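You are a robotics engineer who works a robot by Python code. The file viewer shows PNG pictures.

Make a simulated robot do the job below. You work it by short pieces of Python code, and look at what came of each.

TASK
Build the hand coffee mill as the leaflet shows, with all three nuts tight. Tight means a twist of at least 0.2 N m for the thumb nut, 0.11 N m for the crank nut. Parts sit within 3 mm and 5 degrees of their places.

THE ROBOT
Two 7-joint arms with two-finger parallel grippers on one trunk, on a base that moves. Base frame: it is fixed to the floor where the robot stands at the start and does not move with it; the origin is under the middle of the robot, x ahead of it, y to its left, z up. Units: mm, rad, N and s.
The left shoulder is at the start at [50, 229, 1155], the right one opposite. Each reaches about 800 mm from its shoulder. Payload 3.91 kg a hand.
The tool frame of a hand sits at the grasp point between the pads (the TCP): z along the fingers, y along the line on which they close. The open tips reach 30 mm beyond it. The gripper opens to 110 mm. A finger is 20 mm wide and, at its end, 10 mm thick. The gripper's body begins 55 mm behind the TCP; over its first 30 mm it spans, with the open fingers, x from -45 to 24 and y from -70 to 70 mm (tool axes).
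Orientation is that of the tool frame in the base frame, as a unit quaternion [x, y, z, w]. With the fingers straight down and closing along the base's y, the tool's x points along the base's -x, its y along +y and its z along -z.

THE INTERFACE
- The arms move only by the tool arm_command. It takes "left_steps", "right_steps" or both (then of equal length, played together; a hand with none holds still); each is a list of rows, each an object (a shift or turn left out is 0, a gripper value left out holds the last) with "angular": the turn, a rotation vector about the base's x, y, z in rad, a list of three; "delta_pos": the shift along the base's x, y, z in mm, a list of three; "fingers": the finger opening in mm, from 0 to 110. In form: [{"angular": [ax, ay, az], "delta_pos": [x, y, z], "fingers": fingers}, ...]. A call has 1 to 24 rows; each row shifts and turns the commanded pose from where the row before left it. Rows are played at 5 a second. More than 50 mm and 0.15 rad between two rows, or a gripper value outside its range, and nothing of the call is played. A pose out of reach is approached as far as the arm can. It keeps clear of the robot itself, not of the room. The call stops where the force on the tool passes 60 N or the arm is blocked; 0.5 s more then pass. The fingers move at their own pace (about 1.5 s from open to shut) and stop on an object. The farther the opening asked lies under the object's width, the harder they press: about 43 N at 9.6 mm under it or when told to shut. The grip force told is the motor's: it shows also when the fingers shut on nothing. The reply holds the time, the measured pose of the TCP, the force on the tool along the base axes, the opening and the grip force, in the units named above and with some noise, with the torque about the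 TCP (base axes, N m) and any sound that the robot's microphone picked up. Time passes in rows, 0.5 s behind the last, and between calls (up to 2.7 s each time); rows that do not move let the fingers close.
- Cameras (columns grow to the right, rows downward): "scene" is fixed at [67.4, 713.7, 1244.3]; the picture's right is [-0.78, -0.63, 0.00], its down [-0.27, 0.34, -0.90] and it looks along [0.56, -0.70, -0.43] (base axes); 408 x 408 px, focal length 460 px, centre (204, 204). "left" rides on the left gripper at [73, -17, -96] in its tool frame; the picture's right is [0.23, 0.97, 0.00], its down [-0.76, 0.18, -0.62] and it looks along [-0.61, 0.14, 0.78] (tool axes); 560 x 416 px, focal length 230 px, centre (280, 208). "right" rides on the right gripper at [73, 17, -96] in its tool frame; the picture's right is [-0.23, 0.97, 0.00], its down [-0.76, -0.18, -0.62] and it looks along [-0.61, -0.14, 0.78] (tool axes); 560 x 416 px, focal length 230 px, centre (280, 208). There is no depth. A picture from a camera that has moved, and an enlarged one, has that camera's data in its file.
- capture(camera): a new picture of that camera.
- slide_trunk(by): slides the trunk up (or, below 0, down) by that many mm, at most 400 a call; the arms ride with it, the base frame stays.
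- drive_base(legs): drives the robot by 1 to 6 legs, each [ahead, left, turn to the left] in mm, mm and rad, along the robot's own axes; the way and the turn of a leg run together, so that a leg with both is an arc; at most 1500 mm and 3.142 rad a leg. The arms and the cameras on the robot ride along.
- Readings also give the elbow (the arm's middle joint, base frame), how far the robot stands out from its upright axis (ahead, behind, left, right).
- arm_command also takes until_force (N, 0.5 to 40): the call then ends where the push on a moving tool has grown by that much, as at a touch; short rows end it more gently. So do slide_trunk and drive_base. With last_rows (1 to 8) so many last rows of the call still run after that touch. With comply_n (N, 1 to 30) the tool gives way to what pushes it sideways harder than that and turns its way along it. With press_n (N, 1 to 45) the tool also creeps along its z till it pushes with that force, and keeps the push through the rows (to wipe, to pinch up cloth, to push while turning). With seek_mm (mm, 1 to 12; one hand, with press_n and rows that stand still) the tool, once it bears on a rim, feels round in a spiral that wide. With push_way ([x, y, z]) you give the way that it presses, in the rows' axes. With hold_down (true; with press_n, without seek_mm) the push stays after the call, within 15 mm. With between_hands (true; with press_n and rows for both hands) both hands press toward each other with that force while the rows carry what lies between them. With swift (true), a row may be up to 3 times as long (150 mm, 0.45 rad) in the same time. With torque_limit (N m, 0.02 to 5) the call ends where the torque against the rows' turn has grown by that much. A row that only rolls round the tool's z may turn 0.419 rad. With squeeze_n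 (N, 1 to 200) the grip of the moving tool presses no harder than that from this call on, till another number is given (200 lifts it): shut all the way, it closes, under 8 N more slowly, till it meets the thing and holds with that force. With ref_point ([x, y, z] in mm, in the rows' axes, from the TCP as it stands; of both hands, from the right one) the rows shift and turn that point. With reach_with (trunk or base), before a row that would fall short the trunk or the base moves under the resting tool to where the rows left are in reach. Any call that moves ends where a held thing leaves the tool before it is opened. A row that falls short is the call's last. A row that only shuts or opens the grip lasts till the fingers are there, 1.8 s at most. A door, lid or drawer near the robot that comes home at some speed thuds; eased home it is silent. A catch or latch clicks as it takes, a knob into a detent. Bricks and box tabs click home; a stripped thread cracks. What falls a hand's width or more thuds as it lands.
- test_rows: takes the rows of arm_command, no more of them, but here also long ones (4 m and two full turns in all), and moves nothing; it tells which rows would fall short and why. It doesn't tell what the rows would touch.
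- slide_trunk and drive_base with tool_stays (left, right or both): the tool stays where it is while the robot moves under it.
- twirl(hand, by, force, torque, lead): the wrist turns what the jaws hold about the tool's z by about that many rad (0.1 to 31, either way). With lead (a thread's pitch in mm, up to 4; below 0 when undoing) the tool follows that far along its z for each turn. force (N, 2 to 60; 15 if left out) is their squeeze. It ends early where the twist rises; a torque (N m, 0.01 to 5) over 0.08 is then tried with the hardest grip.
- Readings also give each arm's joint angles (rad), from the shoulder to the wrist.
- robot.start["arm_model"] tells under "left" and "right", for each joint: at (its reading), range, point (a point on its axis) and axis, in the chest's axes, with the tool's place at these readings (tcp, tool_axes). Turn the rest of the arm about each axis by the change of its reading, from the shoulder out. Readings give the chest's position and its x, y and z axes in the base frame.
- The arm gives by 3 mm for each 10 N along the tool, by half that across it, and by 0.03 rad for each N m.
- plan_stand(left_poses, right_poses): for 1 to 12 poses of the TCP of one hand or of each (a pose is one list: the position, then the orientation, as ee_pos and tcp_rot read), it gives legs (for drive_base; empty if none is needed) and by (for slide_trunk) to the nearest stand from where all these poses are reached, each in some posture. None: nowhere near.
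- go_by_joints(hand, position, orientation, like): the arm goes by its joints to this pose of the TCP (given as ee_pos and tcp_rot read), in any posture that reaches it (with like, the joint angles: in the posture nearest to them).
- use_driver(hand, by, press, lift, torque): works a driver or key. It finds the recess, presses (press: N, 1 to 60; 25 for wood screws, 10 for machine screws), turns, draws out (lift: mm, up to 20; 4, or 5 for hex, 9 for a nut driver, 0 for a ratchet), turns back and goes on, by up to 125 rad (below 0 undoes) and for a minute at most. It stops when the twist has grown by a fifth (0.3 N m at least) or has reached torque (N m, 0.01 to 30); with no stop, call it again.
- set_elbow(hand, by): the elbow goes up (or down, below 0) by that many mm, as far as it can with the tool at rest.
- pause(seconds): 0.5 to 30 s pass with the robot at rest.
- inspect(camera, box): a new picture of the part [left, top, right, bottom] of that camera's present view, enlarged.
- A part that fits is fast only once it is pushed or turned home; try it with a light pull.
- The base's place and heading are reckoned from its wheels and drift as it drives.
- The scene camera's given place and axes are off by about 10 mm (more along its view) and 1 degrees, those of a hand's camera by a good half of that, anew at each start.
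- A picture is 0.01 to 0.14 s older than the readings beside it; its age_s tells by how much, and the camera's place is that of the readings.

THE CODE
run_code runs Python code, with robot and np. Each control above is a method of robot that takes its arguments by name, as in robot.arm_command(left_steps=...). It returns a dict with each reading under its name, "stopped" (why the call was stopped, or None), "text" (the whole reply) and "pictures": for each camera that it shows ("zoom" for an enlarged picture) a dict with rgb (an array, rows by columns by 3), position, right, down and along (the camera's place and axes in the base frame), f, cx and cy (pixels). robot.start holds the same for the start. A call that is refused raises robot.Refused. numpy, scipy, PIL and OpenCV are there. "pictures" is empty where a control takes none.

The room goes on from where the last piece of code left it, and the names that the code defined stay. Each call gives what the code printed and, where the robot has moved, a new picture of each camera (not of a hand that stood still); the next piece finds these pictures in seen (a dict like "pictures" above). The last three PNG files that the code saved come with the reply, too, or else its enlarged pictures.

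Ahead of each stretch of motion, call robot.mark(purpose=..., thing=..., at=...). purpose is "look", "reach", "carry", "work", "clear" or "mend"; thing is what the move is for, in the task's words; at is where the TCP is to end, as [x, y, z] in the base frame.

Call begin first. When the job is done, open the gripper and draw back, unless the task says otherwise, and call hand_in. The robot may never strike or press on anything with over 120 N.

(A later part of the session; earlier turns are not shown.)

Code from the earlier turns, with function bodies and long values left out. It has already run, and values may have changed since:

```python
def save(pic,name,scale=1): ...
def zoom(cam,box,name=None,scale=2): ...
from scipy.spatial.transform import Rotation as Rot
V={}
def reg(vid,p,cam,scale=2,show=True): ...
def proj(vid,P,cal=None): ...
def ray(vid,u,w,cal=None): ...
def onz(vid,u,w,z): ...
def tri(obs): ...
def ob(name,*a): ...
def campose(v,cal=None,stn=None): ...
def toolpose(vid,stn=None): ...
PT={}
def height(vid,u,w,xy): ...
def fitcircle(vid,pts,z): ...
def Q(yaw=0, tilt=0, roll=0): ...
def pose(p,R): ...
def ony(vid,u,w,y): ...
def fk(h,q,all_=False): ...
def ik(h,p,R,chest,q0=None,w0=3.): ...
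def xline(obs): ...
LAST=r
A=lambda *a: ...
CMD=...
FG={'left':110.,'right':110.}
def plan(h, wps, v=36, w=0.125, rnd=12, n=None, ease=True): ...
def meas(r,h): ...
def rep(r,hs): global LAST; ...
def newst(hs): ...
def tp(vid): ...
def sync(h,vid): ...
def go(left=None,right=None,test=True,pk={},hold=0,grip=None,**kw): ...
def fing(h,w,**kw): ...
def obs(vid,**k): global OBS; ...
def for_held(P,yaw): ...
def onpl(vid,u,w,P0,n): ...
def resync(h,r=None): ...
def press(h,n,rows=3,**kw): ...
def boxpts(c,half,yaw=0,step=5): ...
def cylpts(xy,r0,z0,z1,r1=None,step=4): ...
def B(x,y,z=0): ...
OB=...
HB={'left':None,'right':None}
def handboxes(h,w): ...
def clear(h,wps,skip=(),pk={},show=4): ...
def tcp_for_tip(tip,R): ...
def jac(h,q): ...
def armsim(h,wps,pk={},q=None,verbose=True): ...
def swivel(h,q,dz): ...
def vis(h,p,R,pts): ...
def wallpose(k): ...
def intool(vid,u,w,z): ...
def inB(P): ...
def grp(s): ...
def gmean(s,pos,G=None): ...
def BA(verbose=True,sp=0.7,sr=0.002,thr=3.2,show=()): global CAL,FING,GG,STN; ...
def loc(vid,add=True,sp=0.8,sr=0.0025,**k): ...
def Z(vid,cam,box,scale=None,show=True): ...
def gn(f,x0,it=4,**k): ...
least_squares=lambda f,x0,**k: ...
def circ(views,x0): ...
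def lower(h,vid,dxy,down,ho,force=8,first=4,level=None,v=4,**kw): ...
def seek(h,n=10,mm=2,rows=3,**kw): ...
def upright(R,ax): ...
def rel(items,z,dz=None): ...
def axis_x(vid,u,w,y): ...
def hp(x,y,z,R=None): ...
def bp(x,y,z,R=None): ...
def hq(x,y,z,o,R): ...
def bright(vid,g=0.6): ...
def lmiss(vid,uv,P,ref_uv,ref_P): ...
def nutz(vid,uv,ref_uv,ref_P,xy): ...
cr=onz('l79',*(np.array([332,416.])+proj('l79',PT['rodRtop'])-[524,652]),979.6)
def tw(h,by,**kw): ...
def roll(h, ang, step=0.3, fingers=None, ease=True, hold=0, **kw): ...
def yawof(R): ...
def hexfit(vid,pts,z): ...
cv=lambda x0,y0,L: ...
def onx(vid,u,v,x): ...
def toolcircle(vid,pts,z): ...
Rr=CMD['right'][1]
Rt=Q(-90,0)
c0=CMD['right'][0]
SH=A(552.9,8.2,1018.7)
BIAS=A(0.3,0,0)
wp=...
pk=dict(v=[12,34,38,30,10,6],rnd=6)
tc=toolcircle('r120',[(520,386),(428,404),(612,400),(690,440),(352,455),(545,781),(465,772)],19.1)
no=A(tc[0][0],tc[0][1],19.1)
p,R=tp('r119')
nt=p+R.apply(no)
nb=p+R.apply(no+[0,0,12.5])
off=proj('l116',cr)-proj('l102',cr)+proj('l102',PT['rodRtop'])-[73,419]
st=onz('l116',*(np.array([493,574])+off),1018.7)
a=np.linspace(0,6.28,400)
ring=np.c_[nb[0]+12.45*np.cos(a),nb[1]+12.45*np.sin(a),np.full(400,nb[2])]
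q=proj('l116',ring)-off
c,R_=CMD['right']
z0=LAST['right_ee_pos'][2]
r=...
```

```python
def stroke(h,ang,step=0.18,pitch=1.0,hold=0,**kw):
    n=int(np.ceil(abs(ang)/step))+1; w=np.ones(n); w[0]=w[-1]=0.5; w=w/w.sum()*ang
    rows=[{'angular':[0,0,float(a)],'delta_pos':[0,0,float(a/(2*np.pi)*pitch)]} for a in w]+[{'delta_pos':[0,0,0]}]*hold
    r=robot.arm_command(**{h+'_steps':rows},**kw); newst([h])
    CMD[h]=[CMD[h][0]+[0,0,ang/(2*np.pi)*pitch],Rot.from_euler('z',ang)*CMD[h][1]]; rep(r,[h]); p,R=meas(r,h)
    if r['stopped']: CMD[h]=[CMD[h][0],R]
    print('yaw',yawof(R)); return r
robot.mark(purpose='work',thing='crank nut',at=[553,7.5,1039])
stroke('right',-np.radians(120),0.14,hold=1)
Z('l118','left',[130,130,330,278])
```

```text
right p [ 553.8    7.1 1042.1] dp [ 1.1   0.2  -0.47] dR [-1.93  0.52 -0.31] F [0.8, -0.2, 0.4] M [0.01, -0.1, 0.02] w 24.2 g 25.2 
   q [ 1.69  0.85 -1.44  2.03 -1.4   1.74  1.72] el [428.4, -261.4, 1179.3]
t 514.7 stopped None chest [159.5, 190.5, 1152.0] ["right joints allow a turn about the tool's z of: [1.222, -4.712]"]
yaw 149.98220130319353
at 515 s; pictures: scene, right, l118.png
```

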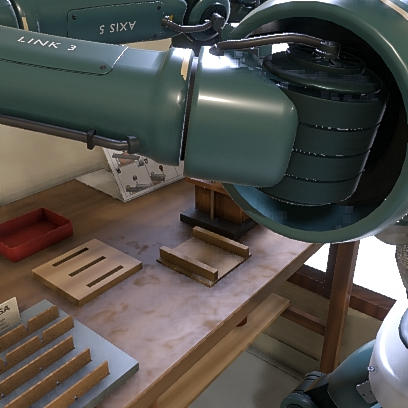

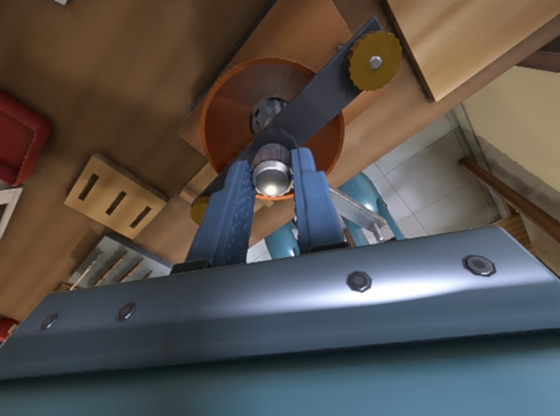

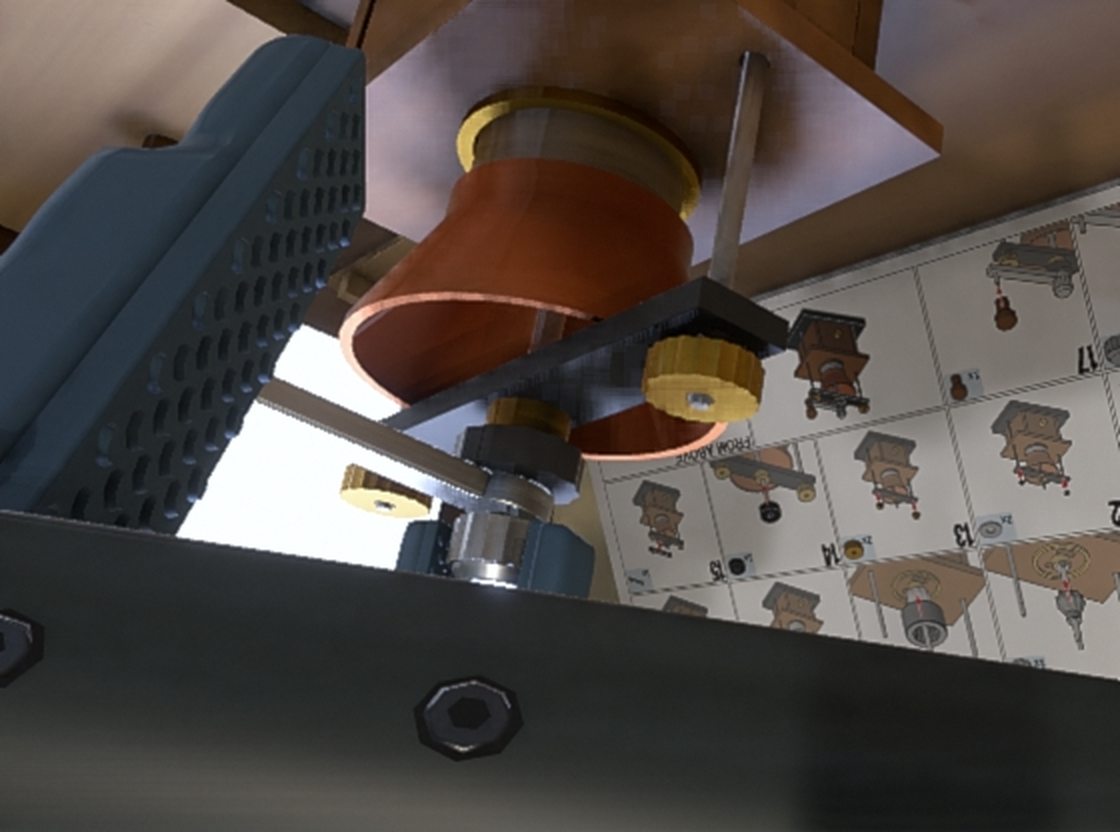

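```python
Z('r122','right',[180,20,460,260]); Z('r123','right',[315,175,415,255]); Z('l119','left',[165,180,245,240])
```

```text
at 515 s; pictures: r122.png, r123.png, l119.png
```

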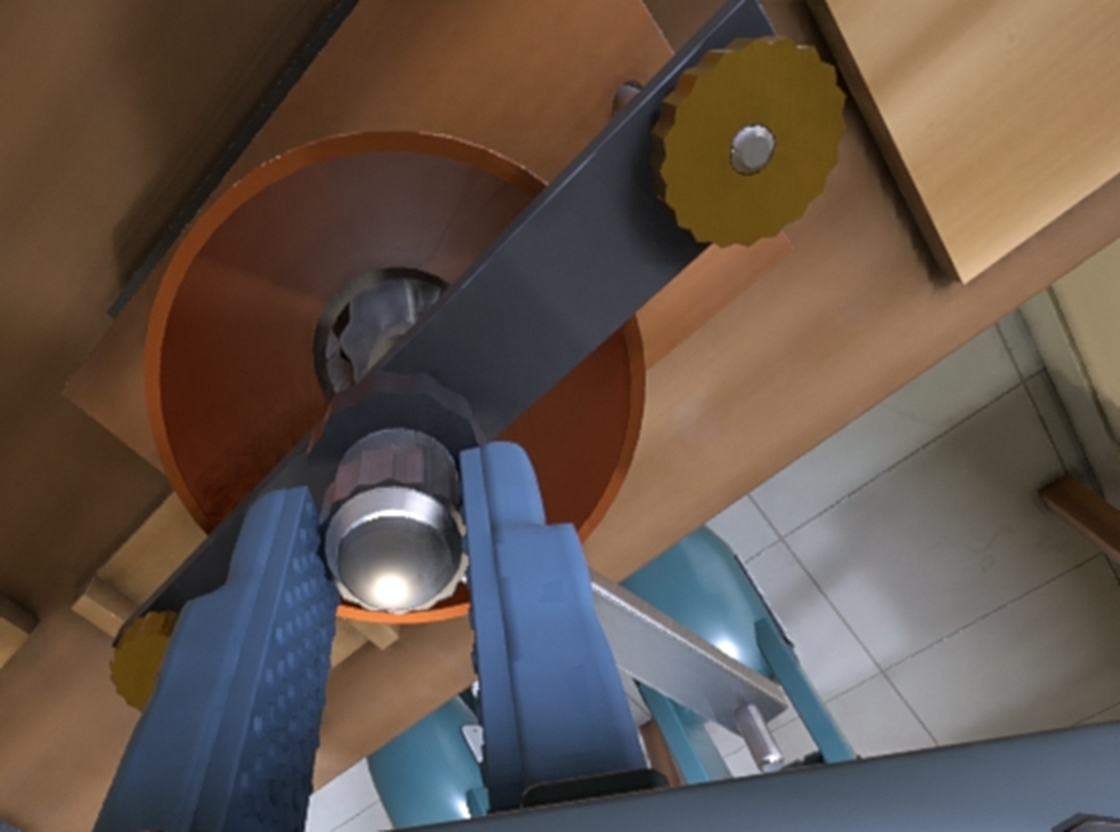

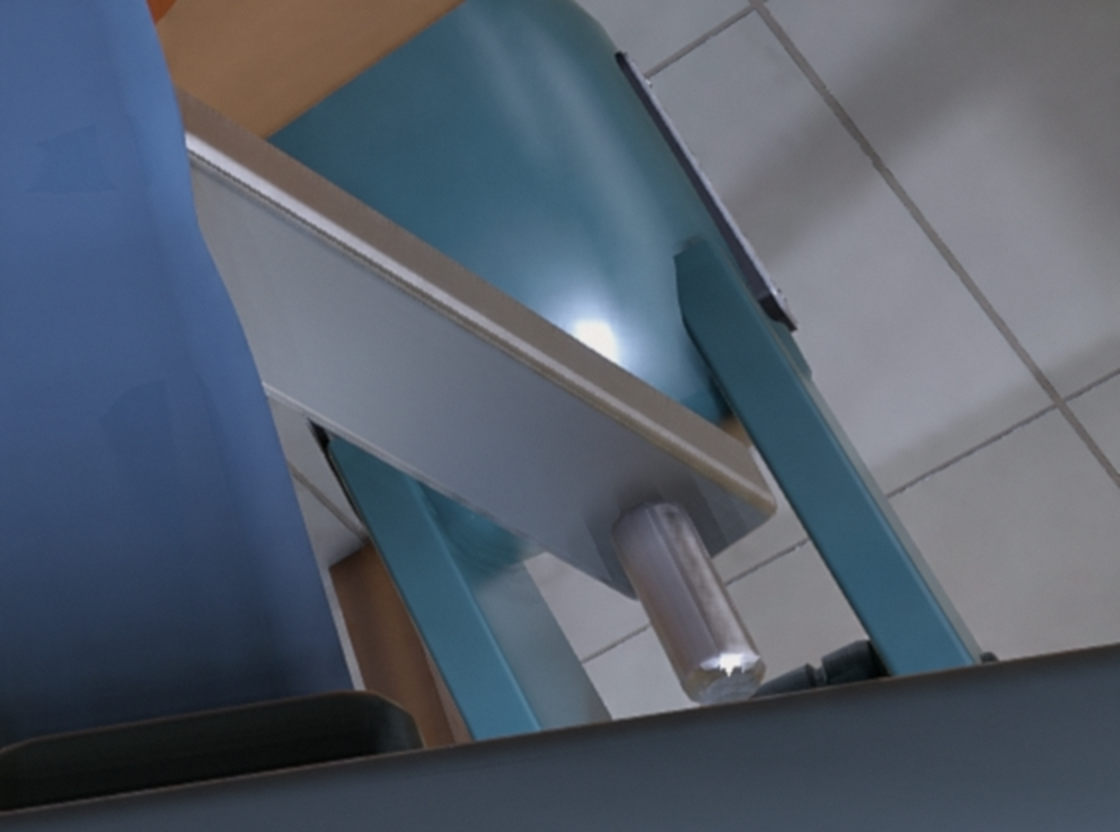

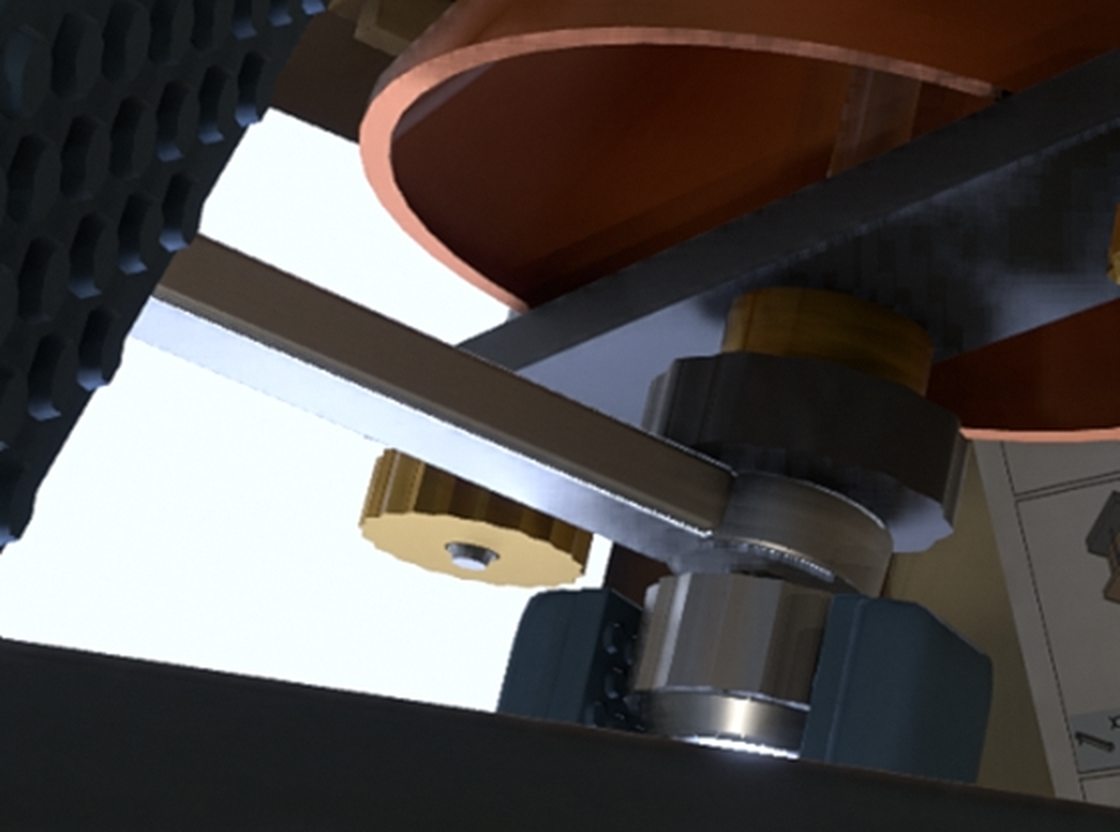

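```python
loc('r122',rodRtop=(753,146),uBL=(63,391),uFR=(790,244),tFL=(964,284))
S0=A(553,7.6,0)
# pin base lies 99.3 from the axis
for nm,uv,rad in [('pinbase',(655,530),99.0),('pintop',(728,685),100.3)]:
    for z in np.arange(992,1020,0.1):
        q=onz('r123',*uv,z)
        if np.linalg.norm((q-S0)[:2])<rad: print(nm,q,np.degrees(np.arctan2(*(q-S0)[[1,0]]))); break
off=proj('l119',PT['rodRtop'])-[468,562]
az=np.radians(190)
def edge(az,uvs):
    n=A(np.sin(az),-np.cos(az),0); out=[]
    for uv in uvs:
        c,d=ray('l119',*(np.array(uv)+off)); t=(7-(c-S0)@n)/(d@n); q=c+d*t; out.append((round(np.linalg.norm((q-S0)[:2]),1),round(q[2],1)))
    return out
for a_ in (180,185,190,195): print(a_,edge(np.radians(a_),[(716,535),(155,296),(735,474),(198,236)]))
```

```text
loc [-1.24 -0.1   0.8 ] [ 0.87 -0.43 -1.23] res {'uFR': [2.6, 3.3], 'tFL': [-2.1, -2.8]}
 tool [ 553.36    7.26 1045.06] vs cmd [0.66 0.36 2.49] [-0.16  1.26  0.98]
pinbase [455.62 -10.19 999.  ] -169.6447775610633
pintop [ 454.29   -9.89 1014.2 ] -169.95343896449288
180 [(np.float64(13.1), np.float64(1008.7)), (np.float64(70.4), np.float64(1005.8)), (np.float64(12.6), np.float64(1001.9)), (np.float64(68.4), np.float64(999.0))]
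185 [(np.float64(12.2), np.float64(1008.4)), (np.float64(68.1), np.float64(1003.6)), (np.float64(11.8), np.float64(1001.5)), (np.float64(66.1), np.float64(996.8))]
190 [(np.float64(11.5), np.float64(1008.1)), (np.float64(66.4), np.float64(1001.6)), (np.float64(11.1), np.float64(1001.3)), (np.float64(64.4), np.float64(994.7))]
195 [(np.float64(10.8), np.float64(1007.9)), (np.float64(65.2), np.float64(999.7)), (np.float64(10.4), np.float64(1001.0)), (np.float64(63.2), np.float64(992.7))]
at 515 s; pictures: none, as the robot has not moved
```

```python
stroke('right',-np.radians(50),0.11,hold=1)
Z('l120','left',[130,120,330,268]); Z('r124','right',[100,20,460,288])
```

```text
right p [ 552.4    6.3 1042.6] dp [-0.3  -0.6   0.17] dR [-4.1  -1.78 -3.2 ] F [0.4, 1.2, -0.3] M [0.07, -0.11, 0.02] w 24.2 g 25.4 
   q [ 1.71  0.86 -1.48  2.03 -1.4   1.71  2.59] el [425.5, -263.0, 1187.8]
t 516.9 stopped None chest [160.2, 189.4, 1155.5] ["right joints allow a turn about the tool's z of: [0.349, -5.585]"]
yaw 99.81650809575997
at 517 s; pictures: scene, right, l120.png, r124.png
```

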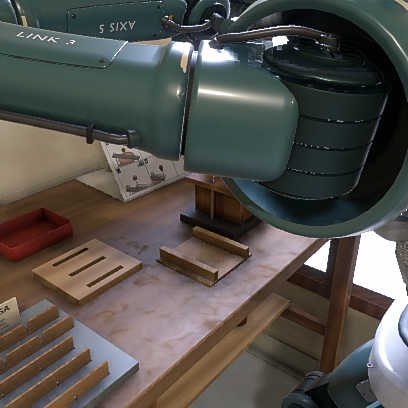

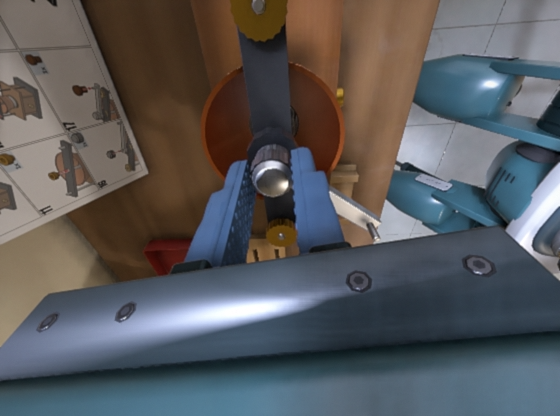

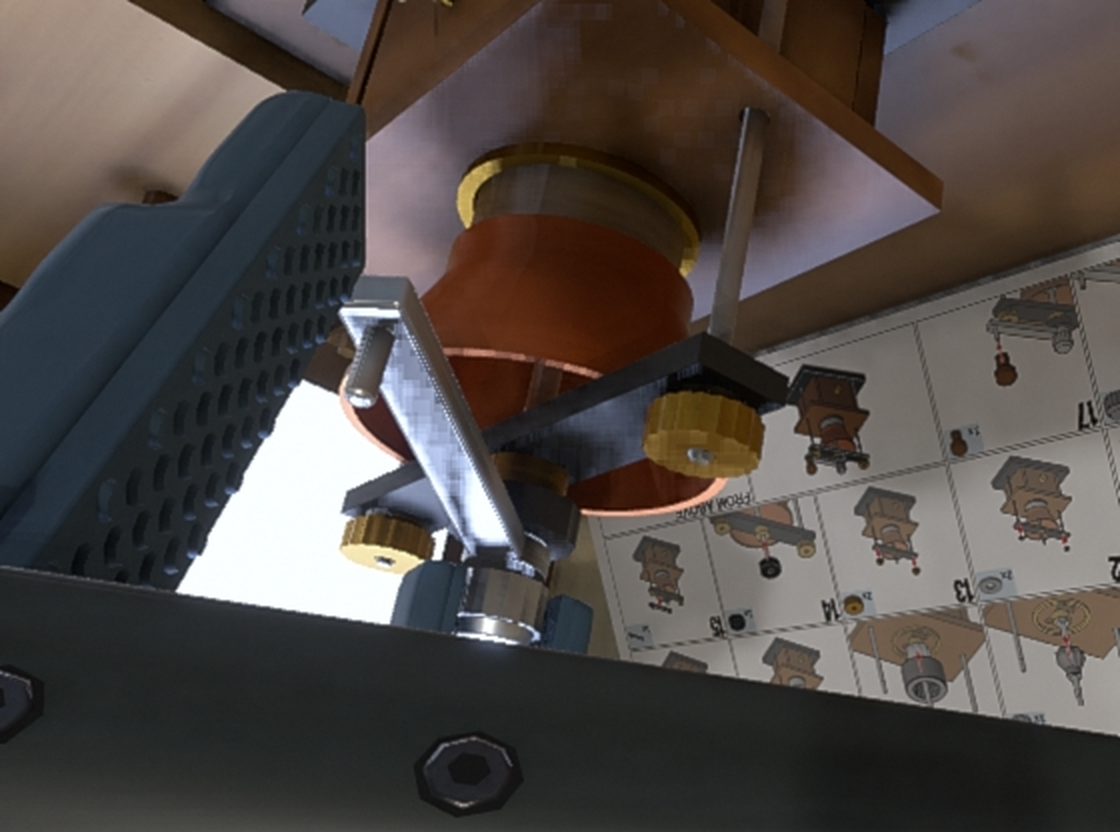

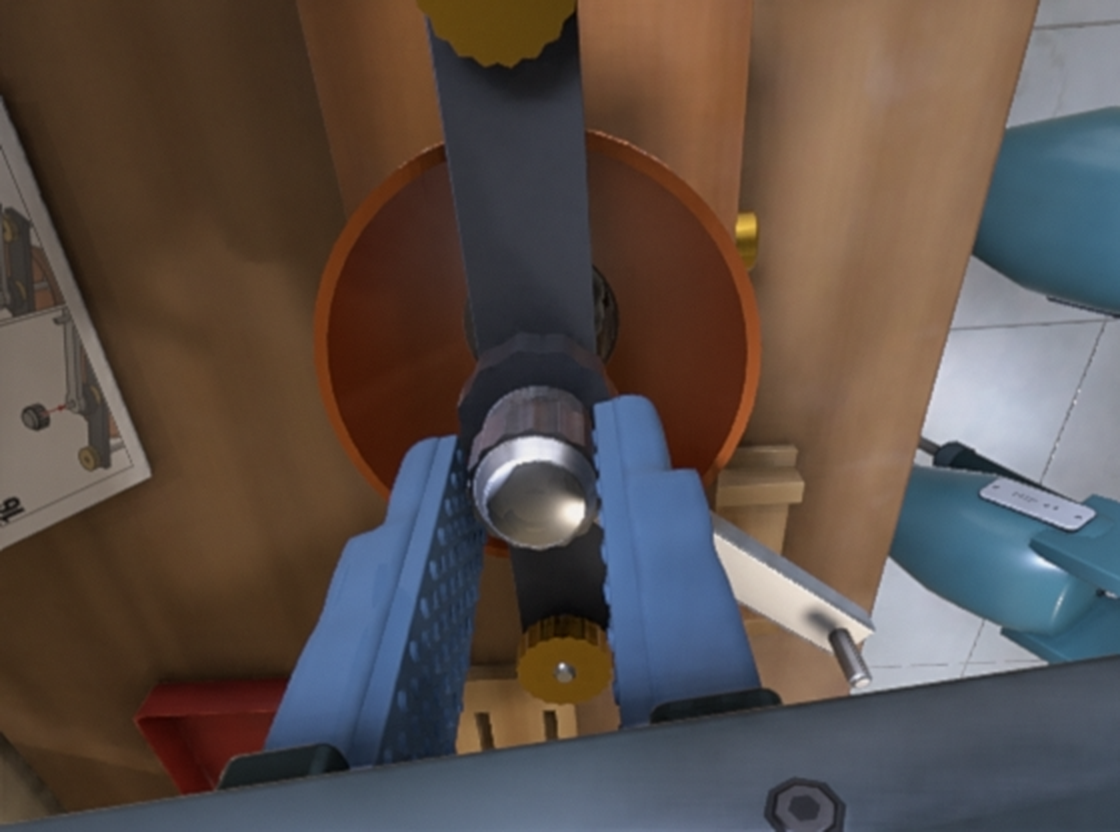

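```python
import inspect as _i
from PIL import Image
for c in ['scene','left','right']:
    r=robot.capture(camera=c)
    p=r['pictures'][c]
    im=Image.fromarray(p['rgb']); im=im.resize((im.width*2,im.height*2),Image.LANCZOS); im.save(f'/tmp/now_{c}.png')
print(r['text'])
```

```text
taken
at 517 s; pictures: now_scene.png, now_left.png, now_right.png
```

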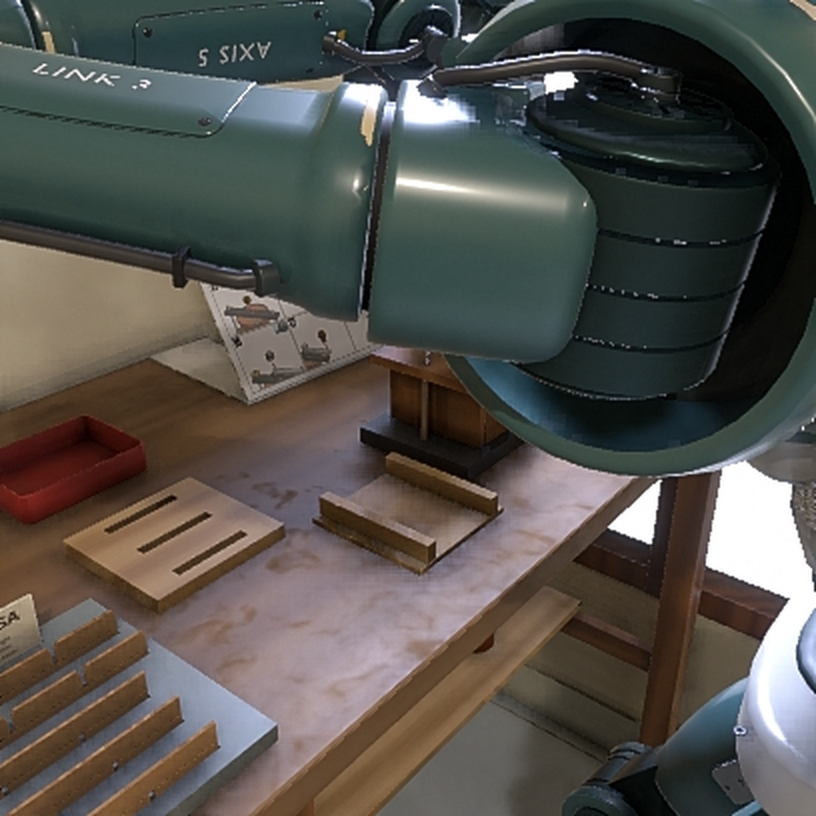

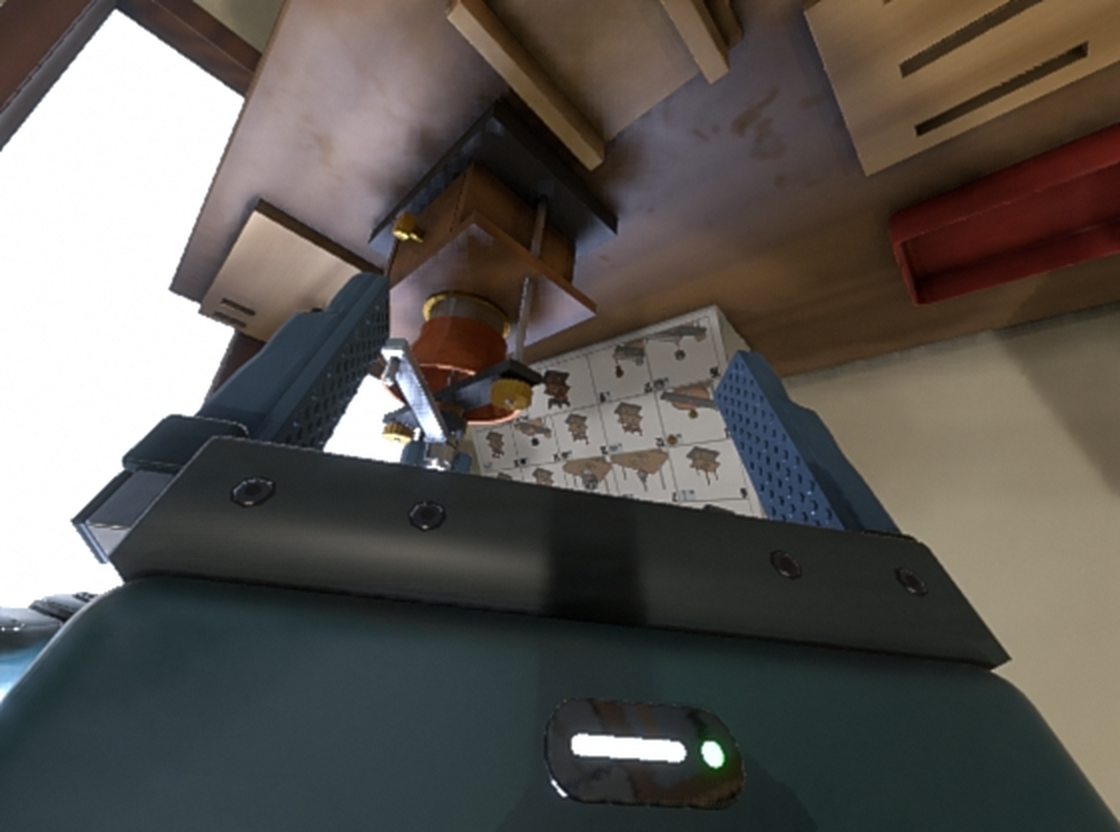

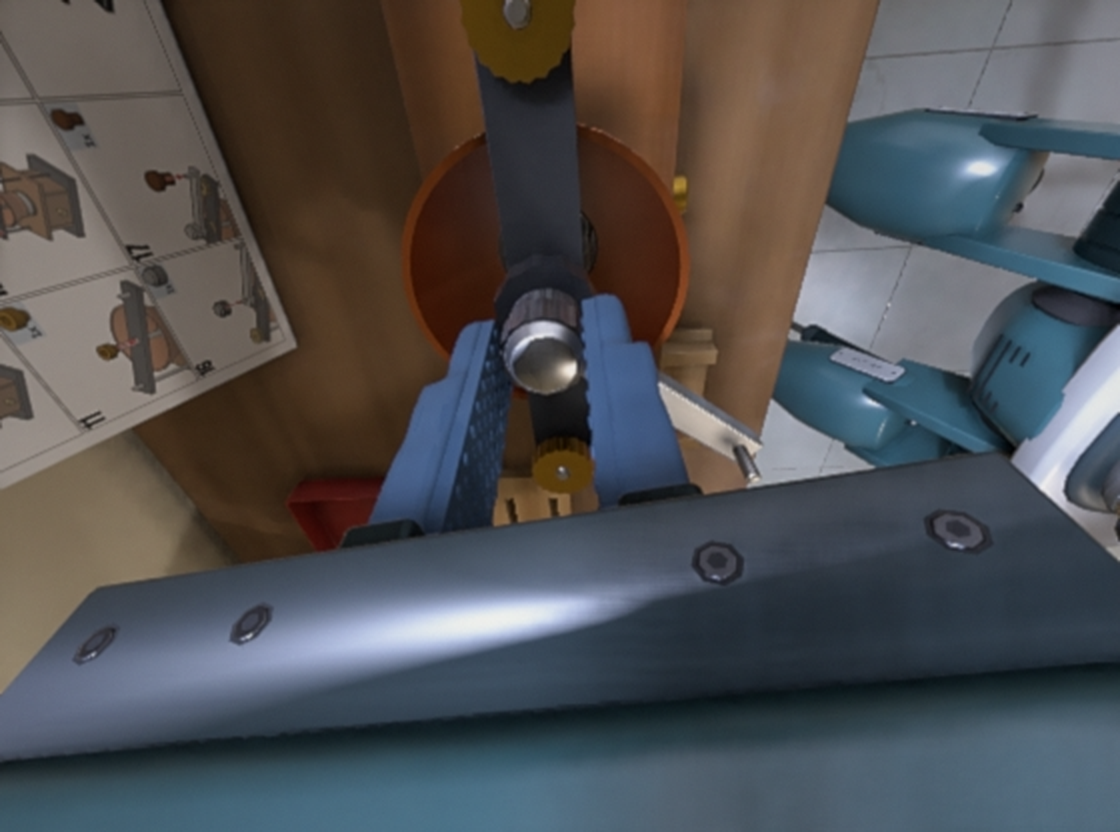

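```python
Z('l121','left',[170,150,280,240])
Z('r125','right',[250,160,400,270])
for n in ['rodLtop','rodRtop']:
    print(n, proj('l121',PT[n]), proj('r125',PT[n]))
print(LAST['text'])
```

```text
rodLtop [836.48 476.23] [241.66 574.58]
rodRtop [316.87 645.34] [   65.03 -1172.61]
t: 516.9
left_ee_pos: [472.7, 214.4, 1053.8]
left_tcp_rot: [0.445, 0.858, -0.12, 0.228]
left_contact_force: [0.4, 0.4, -0.9]
left_moment: [-0.01, -0.01, -0.01]
left_grip_width: 110.2
left_grasp_force: 0.0
left_joint angles: [1.731, 0.641, -1.447, 2.424, -1.717, 1.274, -2.248]
left_elbow: [466.9, 586.6, 1200.0]
right_ee_pos: [552.4, 6.3, 1042.6]
right_tcp_rot: [0.765, -0.644, 0.002, 0.001]
right_contact_force: [0.4, 1.2, -0.3]
right_moment: [0.07, -0.11, 0.02]
right_grip_width: 24.2
right_grasp_force: 25.4
right_joint angles: [1.714, 0.859, -1.477, 2.033, -1.396, 1.71, 2.59]
right_elbow: [425.5, -263.0, 1187.8]
right joints allow a turn about the tool's z of: [0.349, -5.585]
trunk travel left (down, up): [-375.0, 128.0]
robot x, y, heading: [159.0, 194.2, -0.003]
stands out: [452.0, 295.0, 459.0, 511.0]
chest position: [160.2, 189.4, 1155.5]
chest axes: [[1.0, -0.0014, 0.0], [0.0014, 1.0, -0.0002], [0.0, 0.0002, 1.0]]
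at 517 s; pictures: l121.png, r125.png
```

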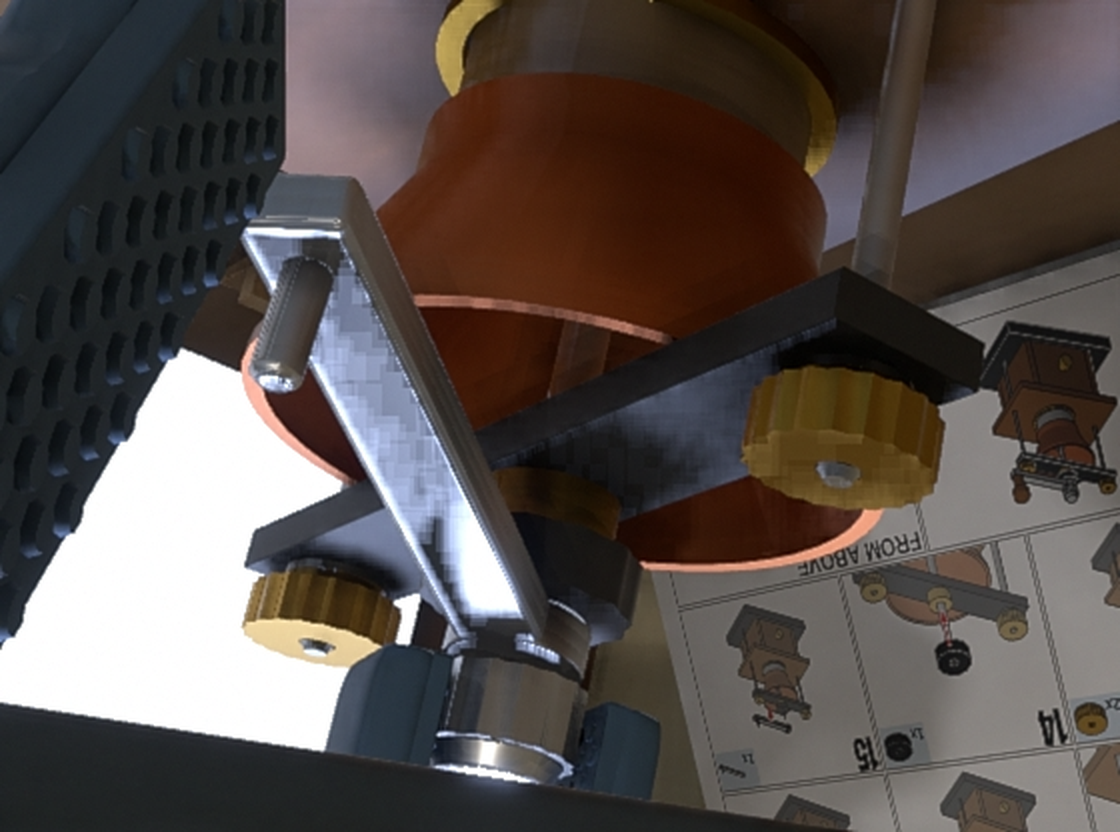

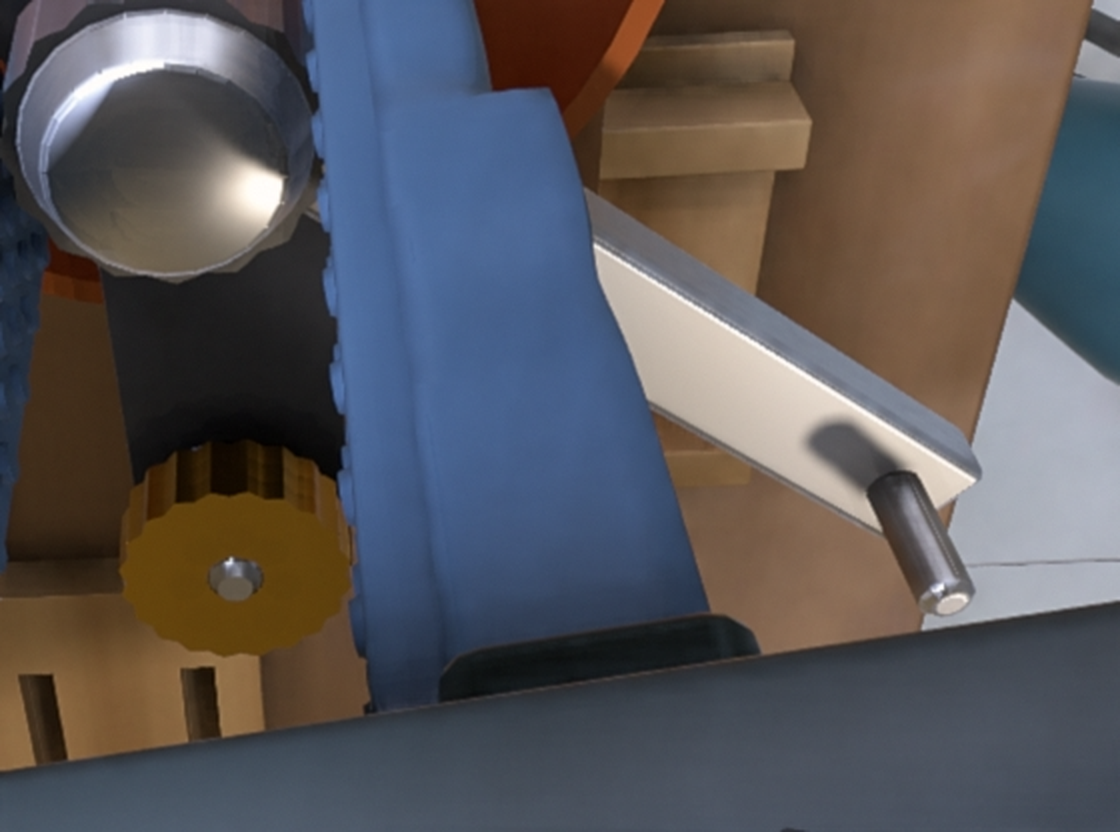

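```python
def triref(items):
    # items: (vid,uv,ref_uv,refP)
    o=[]
    for vid,uv,ruv,rP in items:
        d=proj(vid,rP)-np.array(ruv,float); o.append((vid,uv[0]+d[0],uv[1]+d[1]))
    return tri(o)
AX=A(553.0,7.7,0)
for nm,a,b in [('pintop',(277,382),(952,603)),('corner',(245,234),(979,478))]:
    P,e=triref([('l121',a,(838,475),PT['rodLtop']),('r125',b,(236,585),PT['rodLtop'])])
    d=P-AX; print(nm,P,e,'r',np.hypot(*d[:2]),'az',np.degrees(np.arctan2(d[1],d[0])))
print(V['l121']['position'],V['r125']['position'])
```

```text
pintop [ 477.96   73.79 1010.49] [0.19379283452754154, 0.19379283452745458] r 99.99691583456466 az 138.6305923935555
corner [470.4   71.64 994.25] [0.4454421473165777, 0.44544214731662146] r 104.4599784201544 az 142.25542059906675
[ 395.2  295.4 1101.4] [ 548.8  -66.5 1140.1]
at 517 s; pictures: none, as the robot has not moved
```

```python
az=138.6; er=A(np.cos(np.radians(az)),np.sin(np.radians(az)),0)
def hpts(h,p,R,w):
    P=[]
    for b,(c,hf) in handboxes(h,w).items():
        g=np.stack(np.meshgrid(*[np.linspace(-x,x,max(2,int(x/4)+1)) for x in hf]),-1).reshape(-1,3)
        P.append(R.apply(g+c)+p)
    return np.vstack(P)
from scipy.spatial import cKDTree
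for tilt in (35,42,48,55):
    R=Q(az-180,tilt); pad=AX+er*97+[0,0,997.5]; p=pad-R.apply([0,0,20])
    L=cKDTree(hpts('left',p,R,16))
    ds=[(round(L.query(hpts('right',A(552.8,6.5,1040),Q(y,0),34))[0].min()),y) for y in range(60,-281,-20)]
    print(tilt,p,sorted(ds)[:4])
    go(left=[(p-R.apply([0,0,45]),R,48),(p,R,40)],pk=dict(v=[30,14]),test='only')
```

```text
35 [ 471.63   79.43 1013.88] [(10, -20), (14, 0), (15, -40), (18, -60)]
TEST 9 every row is in reach
42 [ 470.2    80.7  1012.36] [(22, -20), (27, 0), (29, -40), (32, -60)]
TEST 9 every row is in reach
48 [ 469.09   81.68 1010.88] [(34, -20), (39, 0), (41, -40), (43, -280)]
TEST 9 every row is in reach
55 [ 467.95   82.68 1008.97] [(48, -20), (53, -280), (53, -160), (53, 0)]
TEST 9 left hand would fall short: row 5 (row 5: the arm would meet the robot's body; short by 9.0 mm and 0.035 rad; another posture of the arm reaches the last pose; with reach_with the robot looks for a place from which the rows are in reach)
at 517 s; pictures: scene
```

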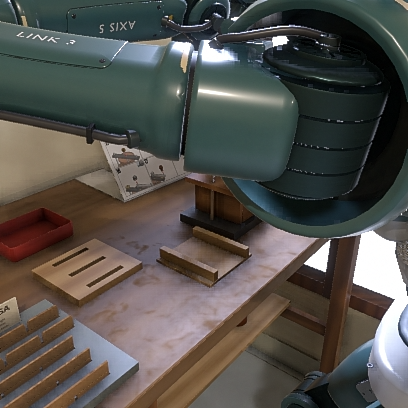

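```python
def crankpts(az,sag):
    e=A(np.cos(np.radians(az)),np.sin(np.radians(az)),0); t=A(-e[1],e[0],0); P=[]
    for r_ in np.arange(0,108,3.):
        for s in (-7,0,7):
            for z in (1000.5,1007): P.append(AX+e*r_+t*s+[0,0,z-sag*r_/100])
    for z in np.arange(1007,1024,3.):
        for a in np.arange(0,6.28,0.8): P.append(AX+e*100+[3.5*np.cos(a),3.5*np.sin(a),z-sag])
    return np.array(P)
OB['crank']=crankpts(az,12.5)
R=Q(az-180,46); pad=AX+er*97+[0,0,997.5]; pL=pad-R.apply([0,0,20]); RL=R
wps=[(pL-R.apply([0,0,45]),R,50),(pL,R,40)]; pk=dict(v=[26,11],rnd=8)
HB['left']=None
clear('left',wps,pk=pk)
robot.mark(purpose='reach',thing='crank',at=pL.tolist())
r=go(left=wps,pk=pk,hold=1)
Z('l122','left',[150,90,450,315]); Z('r126','right',[250,140,450,290])
```

```text
left 11 rows; crank/tip1 13@10, nutL/tip1 28@10, bridge/tip1 32@10, rodL/tip1 39@10, hopper/tip1 42@10, wheel/tip1 68@10
left p [ 474.1   78.3 1008.3] dp [ 4.65 -3.06 -3.09] dR [-1.1   6.95  4.  ] F [0.9, 0.2, -0.2] M [0.02, 0.01, -0.02] w 40.3 g 0.0 
   q [ 1.64  0.09 -1.67  2.25 -2.38  1.4  -1.58] el [519.0, 427.6, 1173.5]
t 519.4 stopped None chest [160.2, 189.4, 1155.5] ["left joints allow a turn about the tool's z of: [2.269, -5.236]"]
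at 519 s; pictures: scene, left, l122.png, r126.png
```

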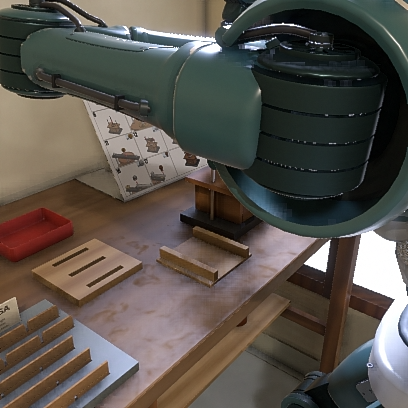

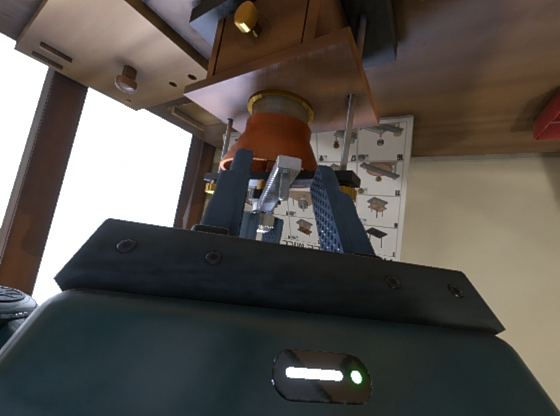

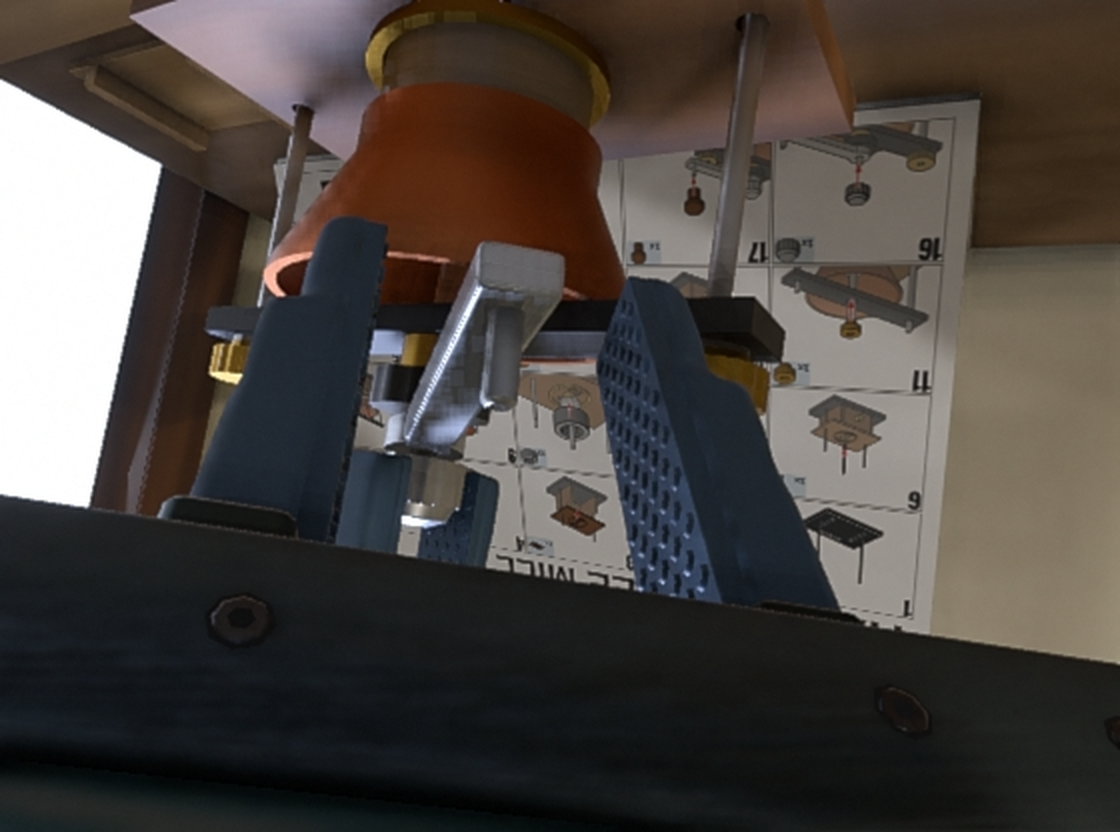

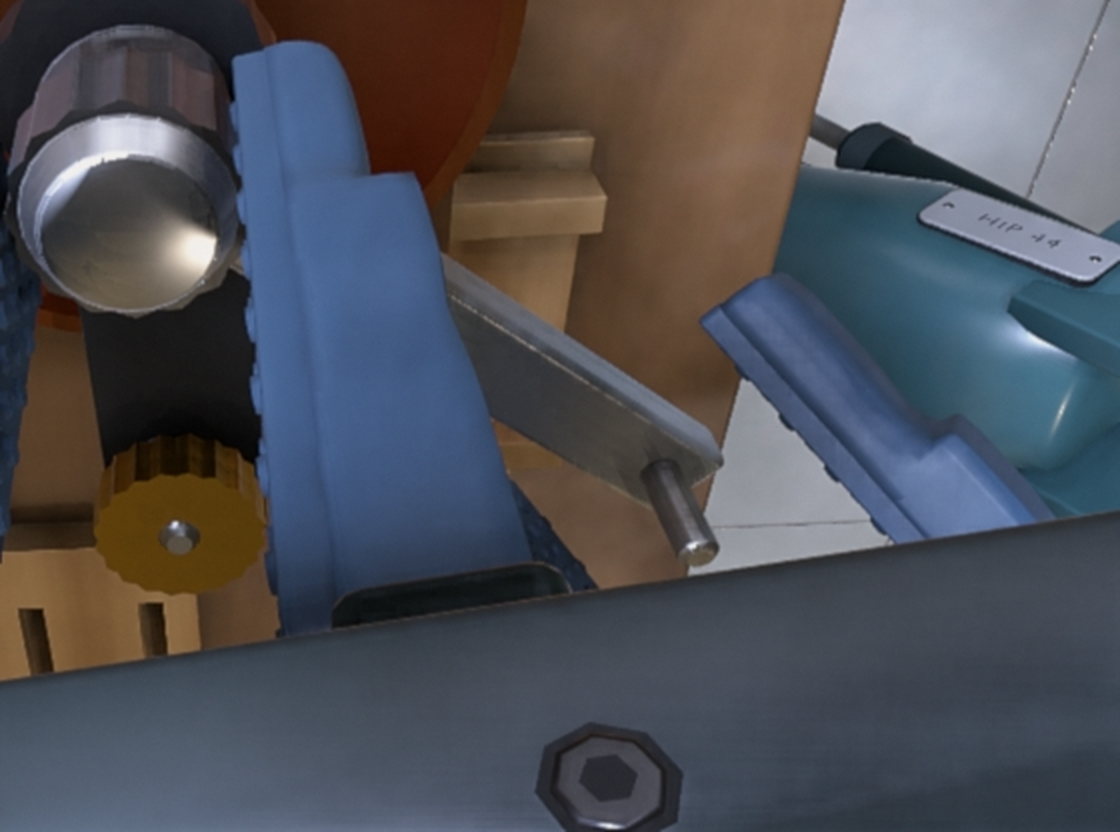

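```python
resync('left')
robot.mark(purpose='work',thing='crank nut',at=[552.8,6.5,1041])
r=robot.arm_command(left_steps=[{'fingers':16.0}]); FG['left']=16.; newst(['left']); rep(r,['left'])
t=robot.test_rows(right_steps=[{'angular':[0,0,0.33]}]*16)['text']; print(t)
Z('l123','left',[200,110,360,240]); Z('r127','right',[250,140,450,290])
```

```text
left p [ 474.1   78.3 1008.4] dp [0.  0.  0.1] dR [-1.1   6.95  4.  ] F [0.2, -0.3, 0.1] M [0.0, -0.01, 0.01] w 16.4 g 0.0 
   q [ 1.64  0.09 -1.67  2.25 -2.38  1.4  -1.58] el [519.0, 427.6, 1173.5]
t 520.2 stopped None chest [160.2, 189.4, 1155.5] ["left joints allow a turn about the tool's z of: [2.269, -5.236]"]
every row is in reach
at 520 s; pictures: scene, left, l123.png, r127.png
```

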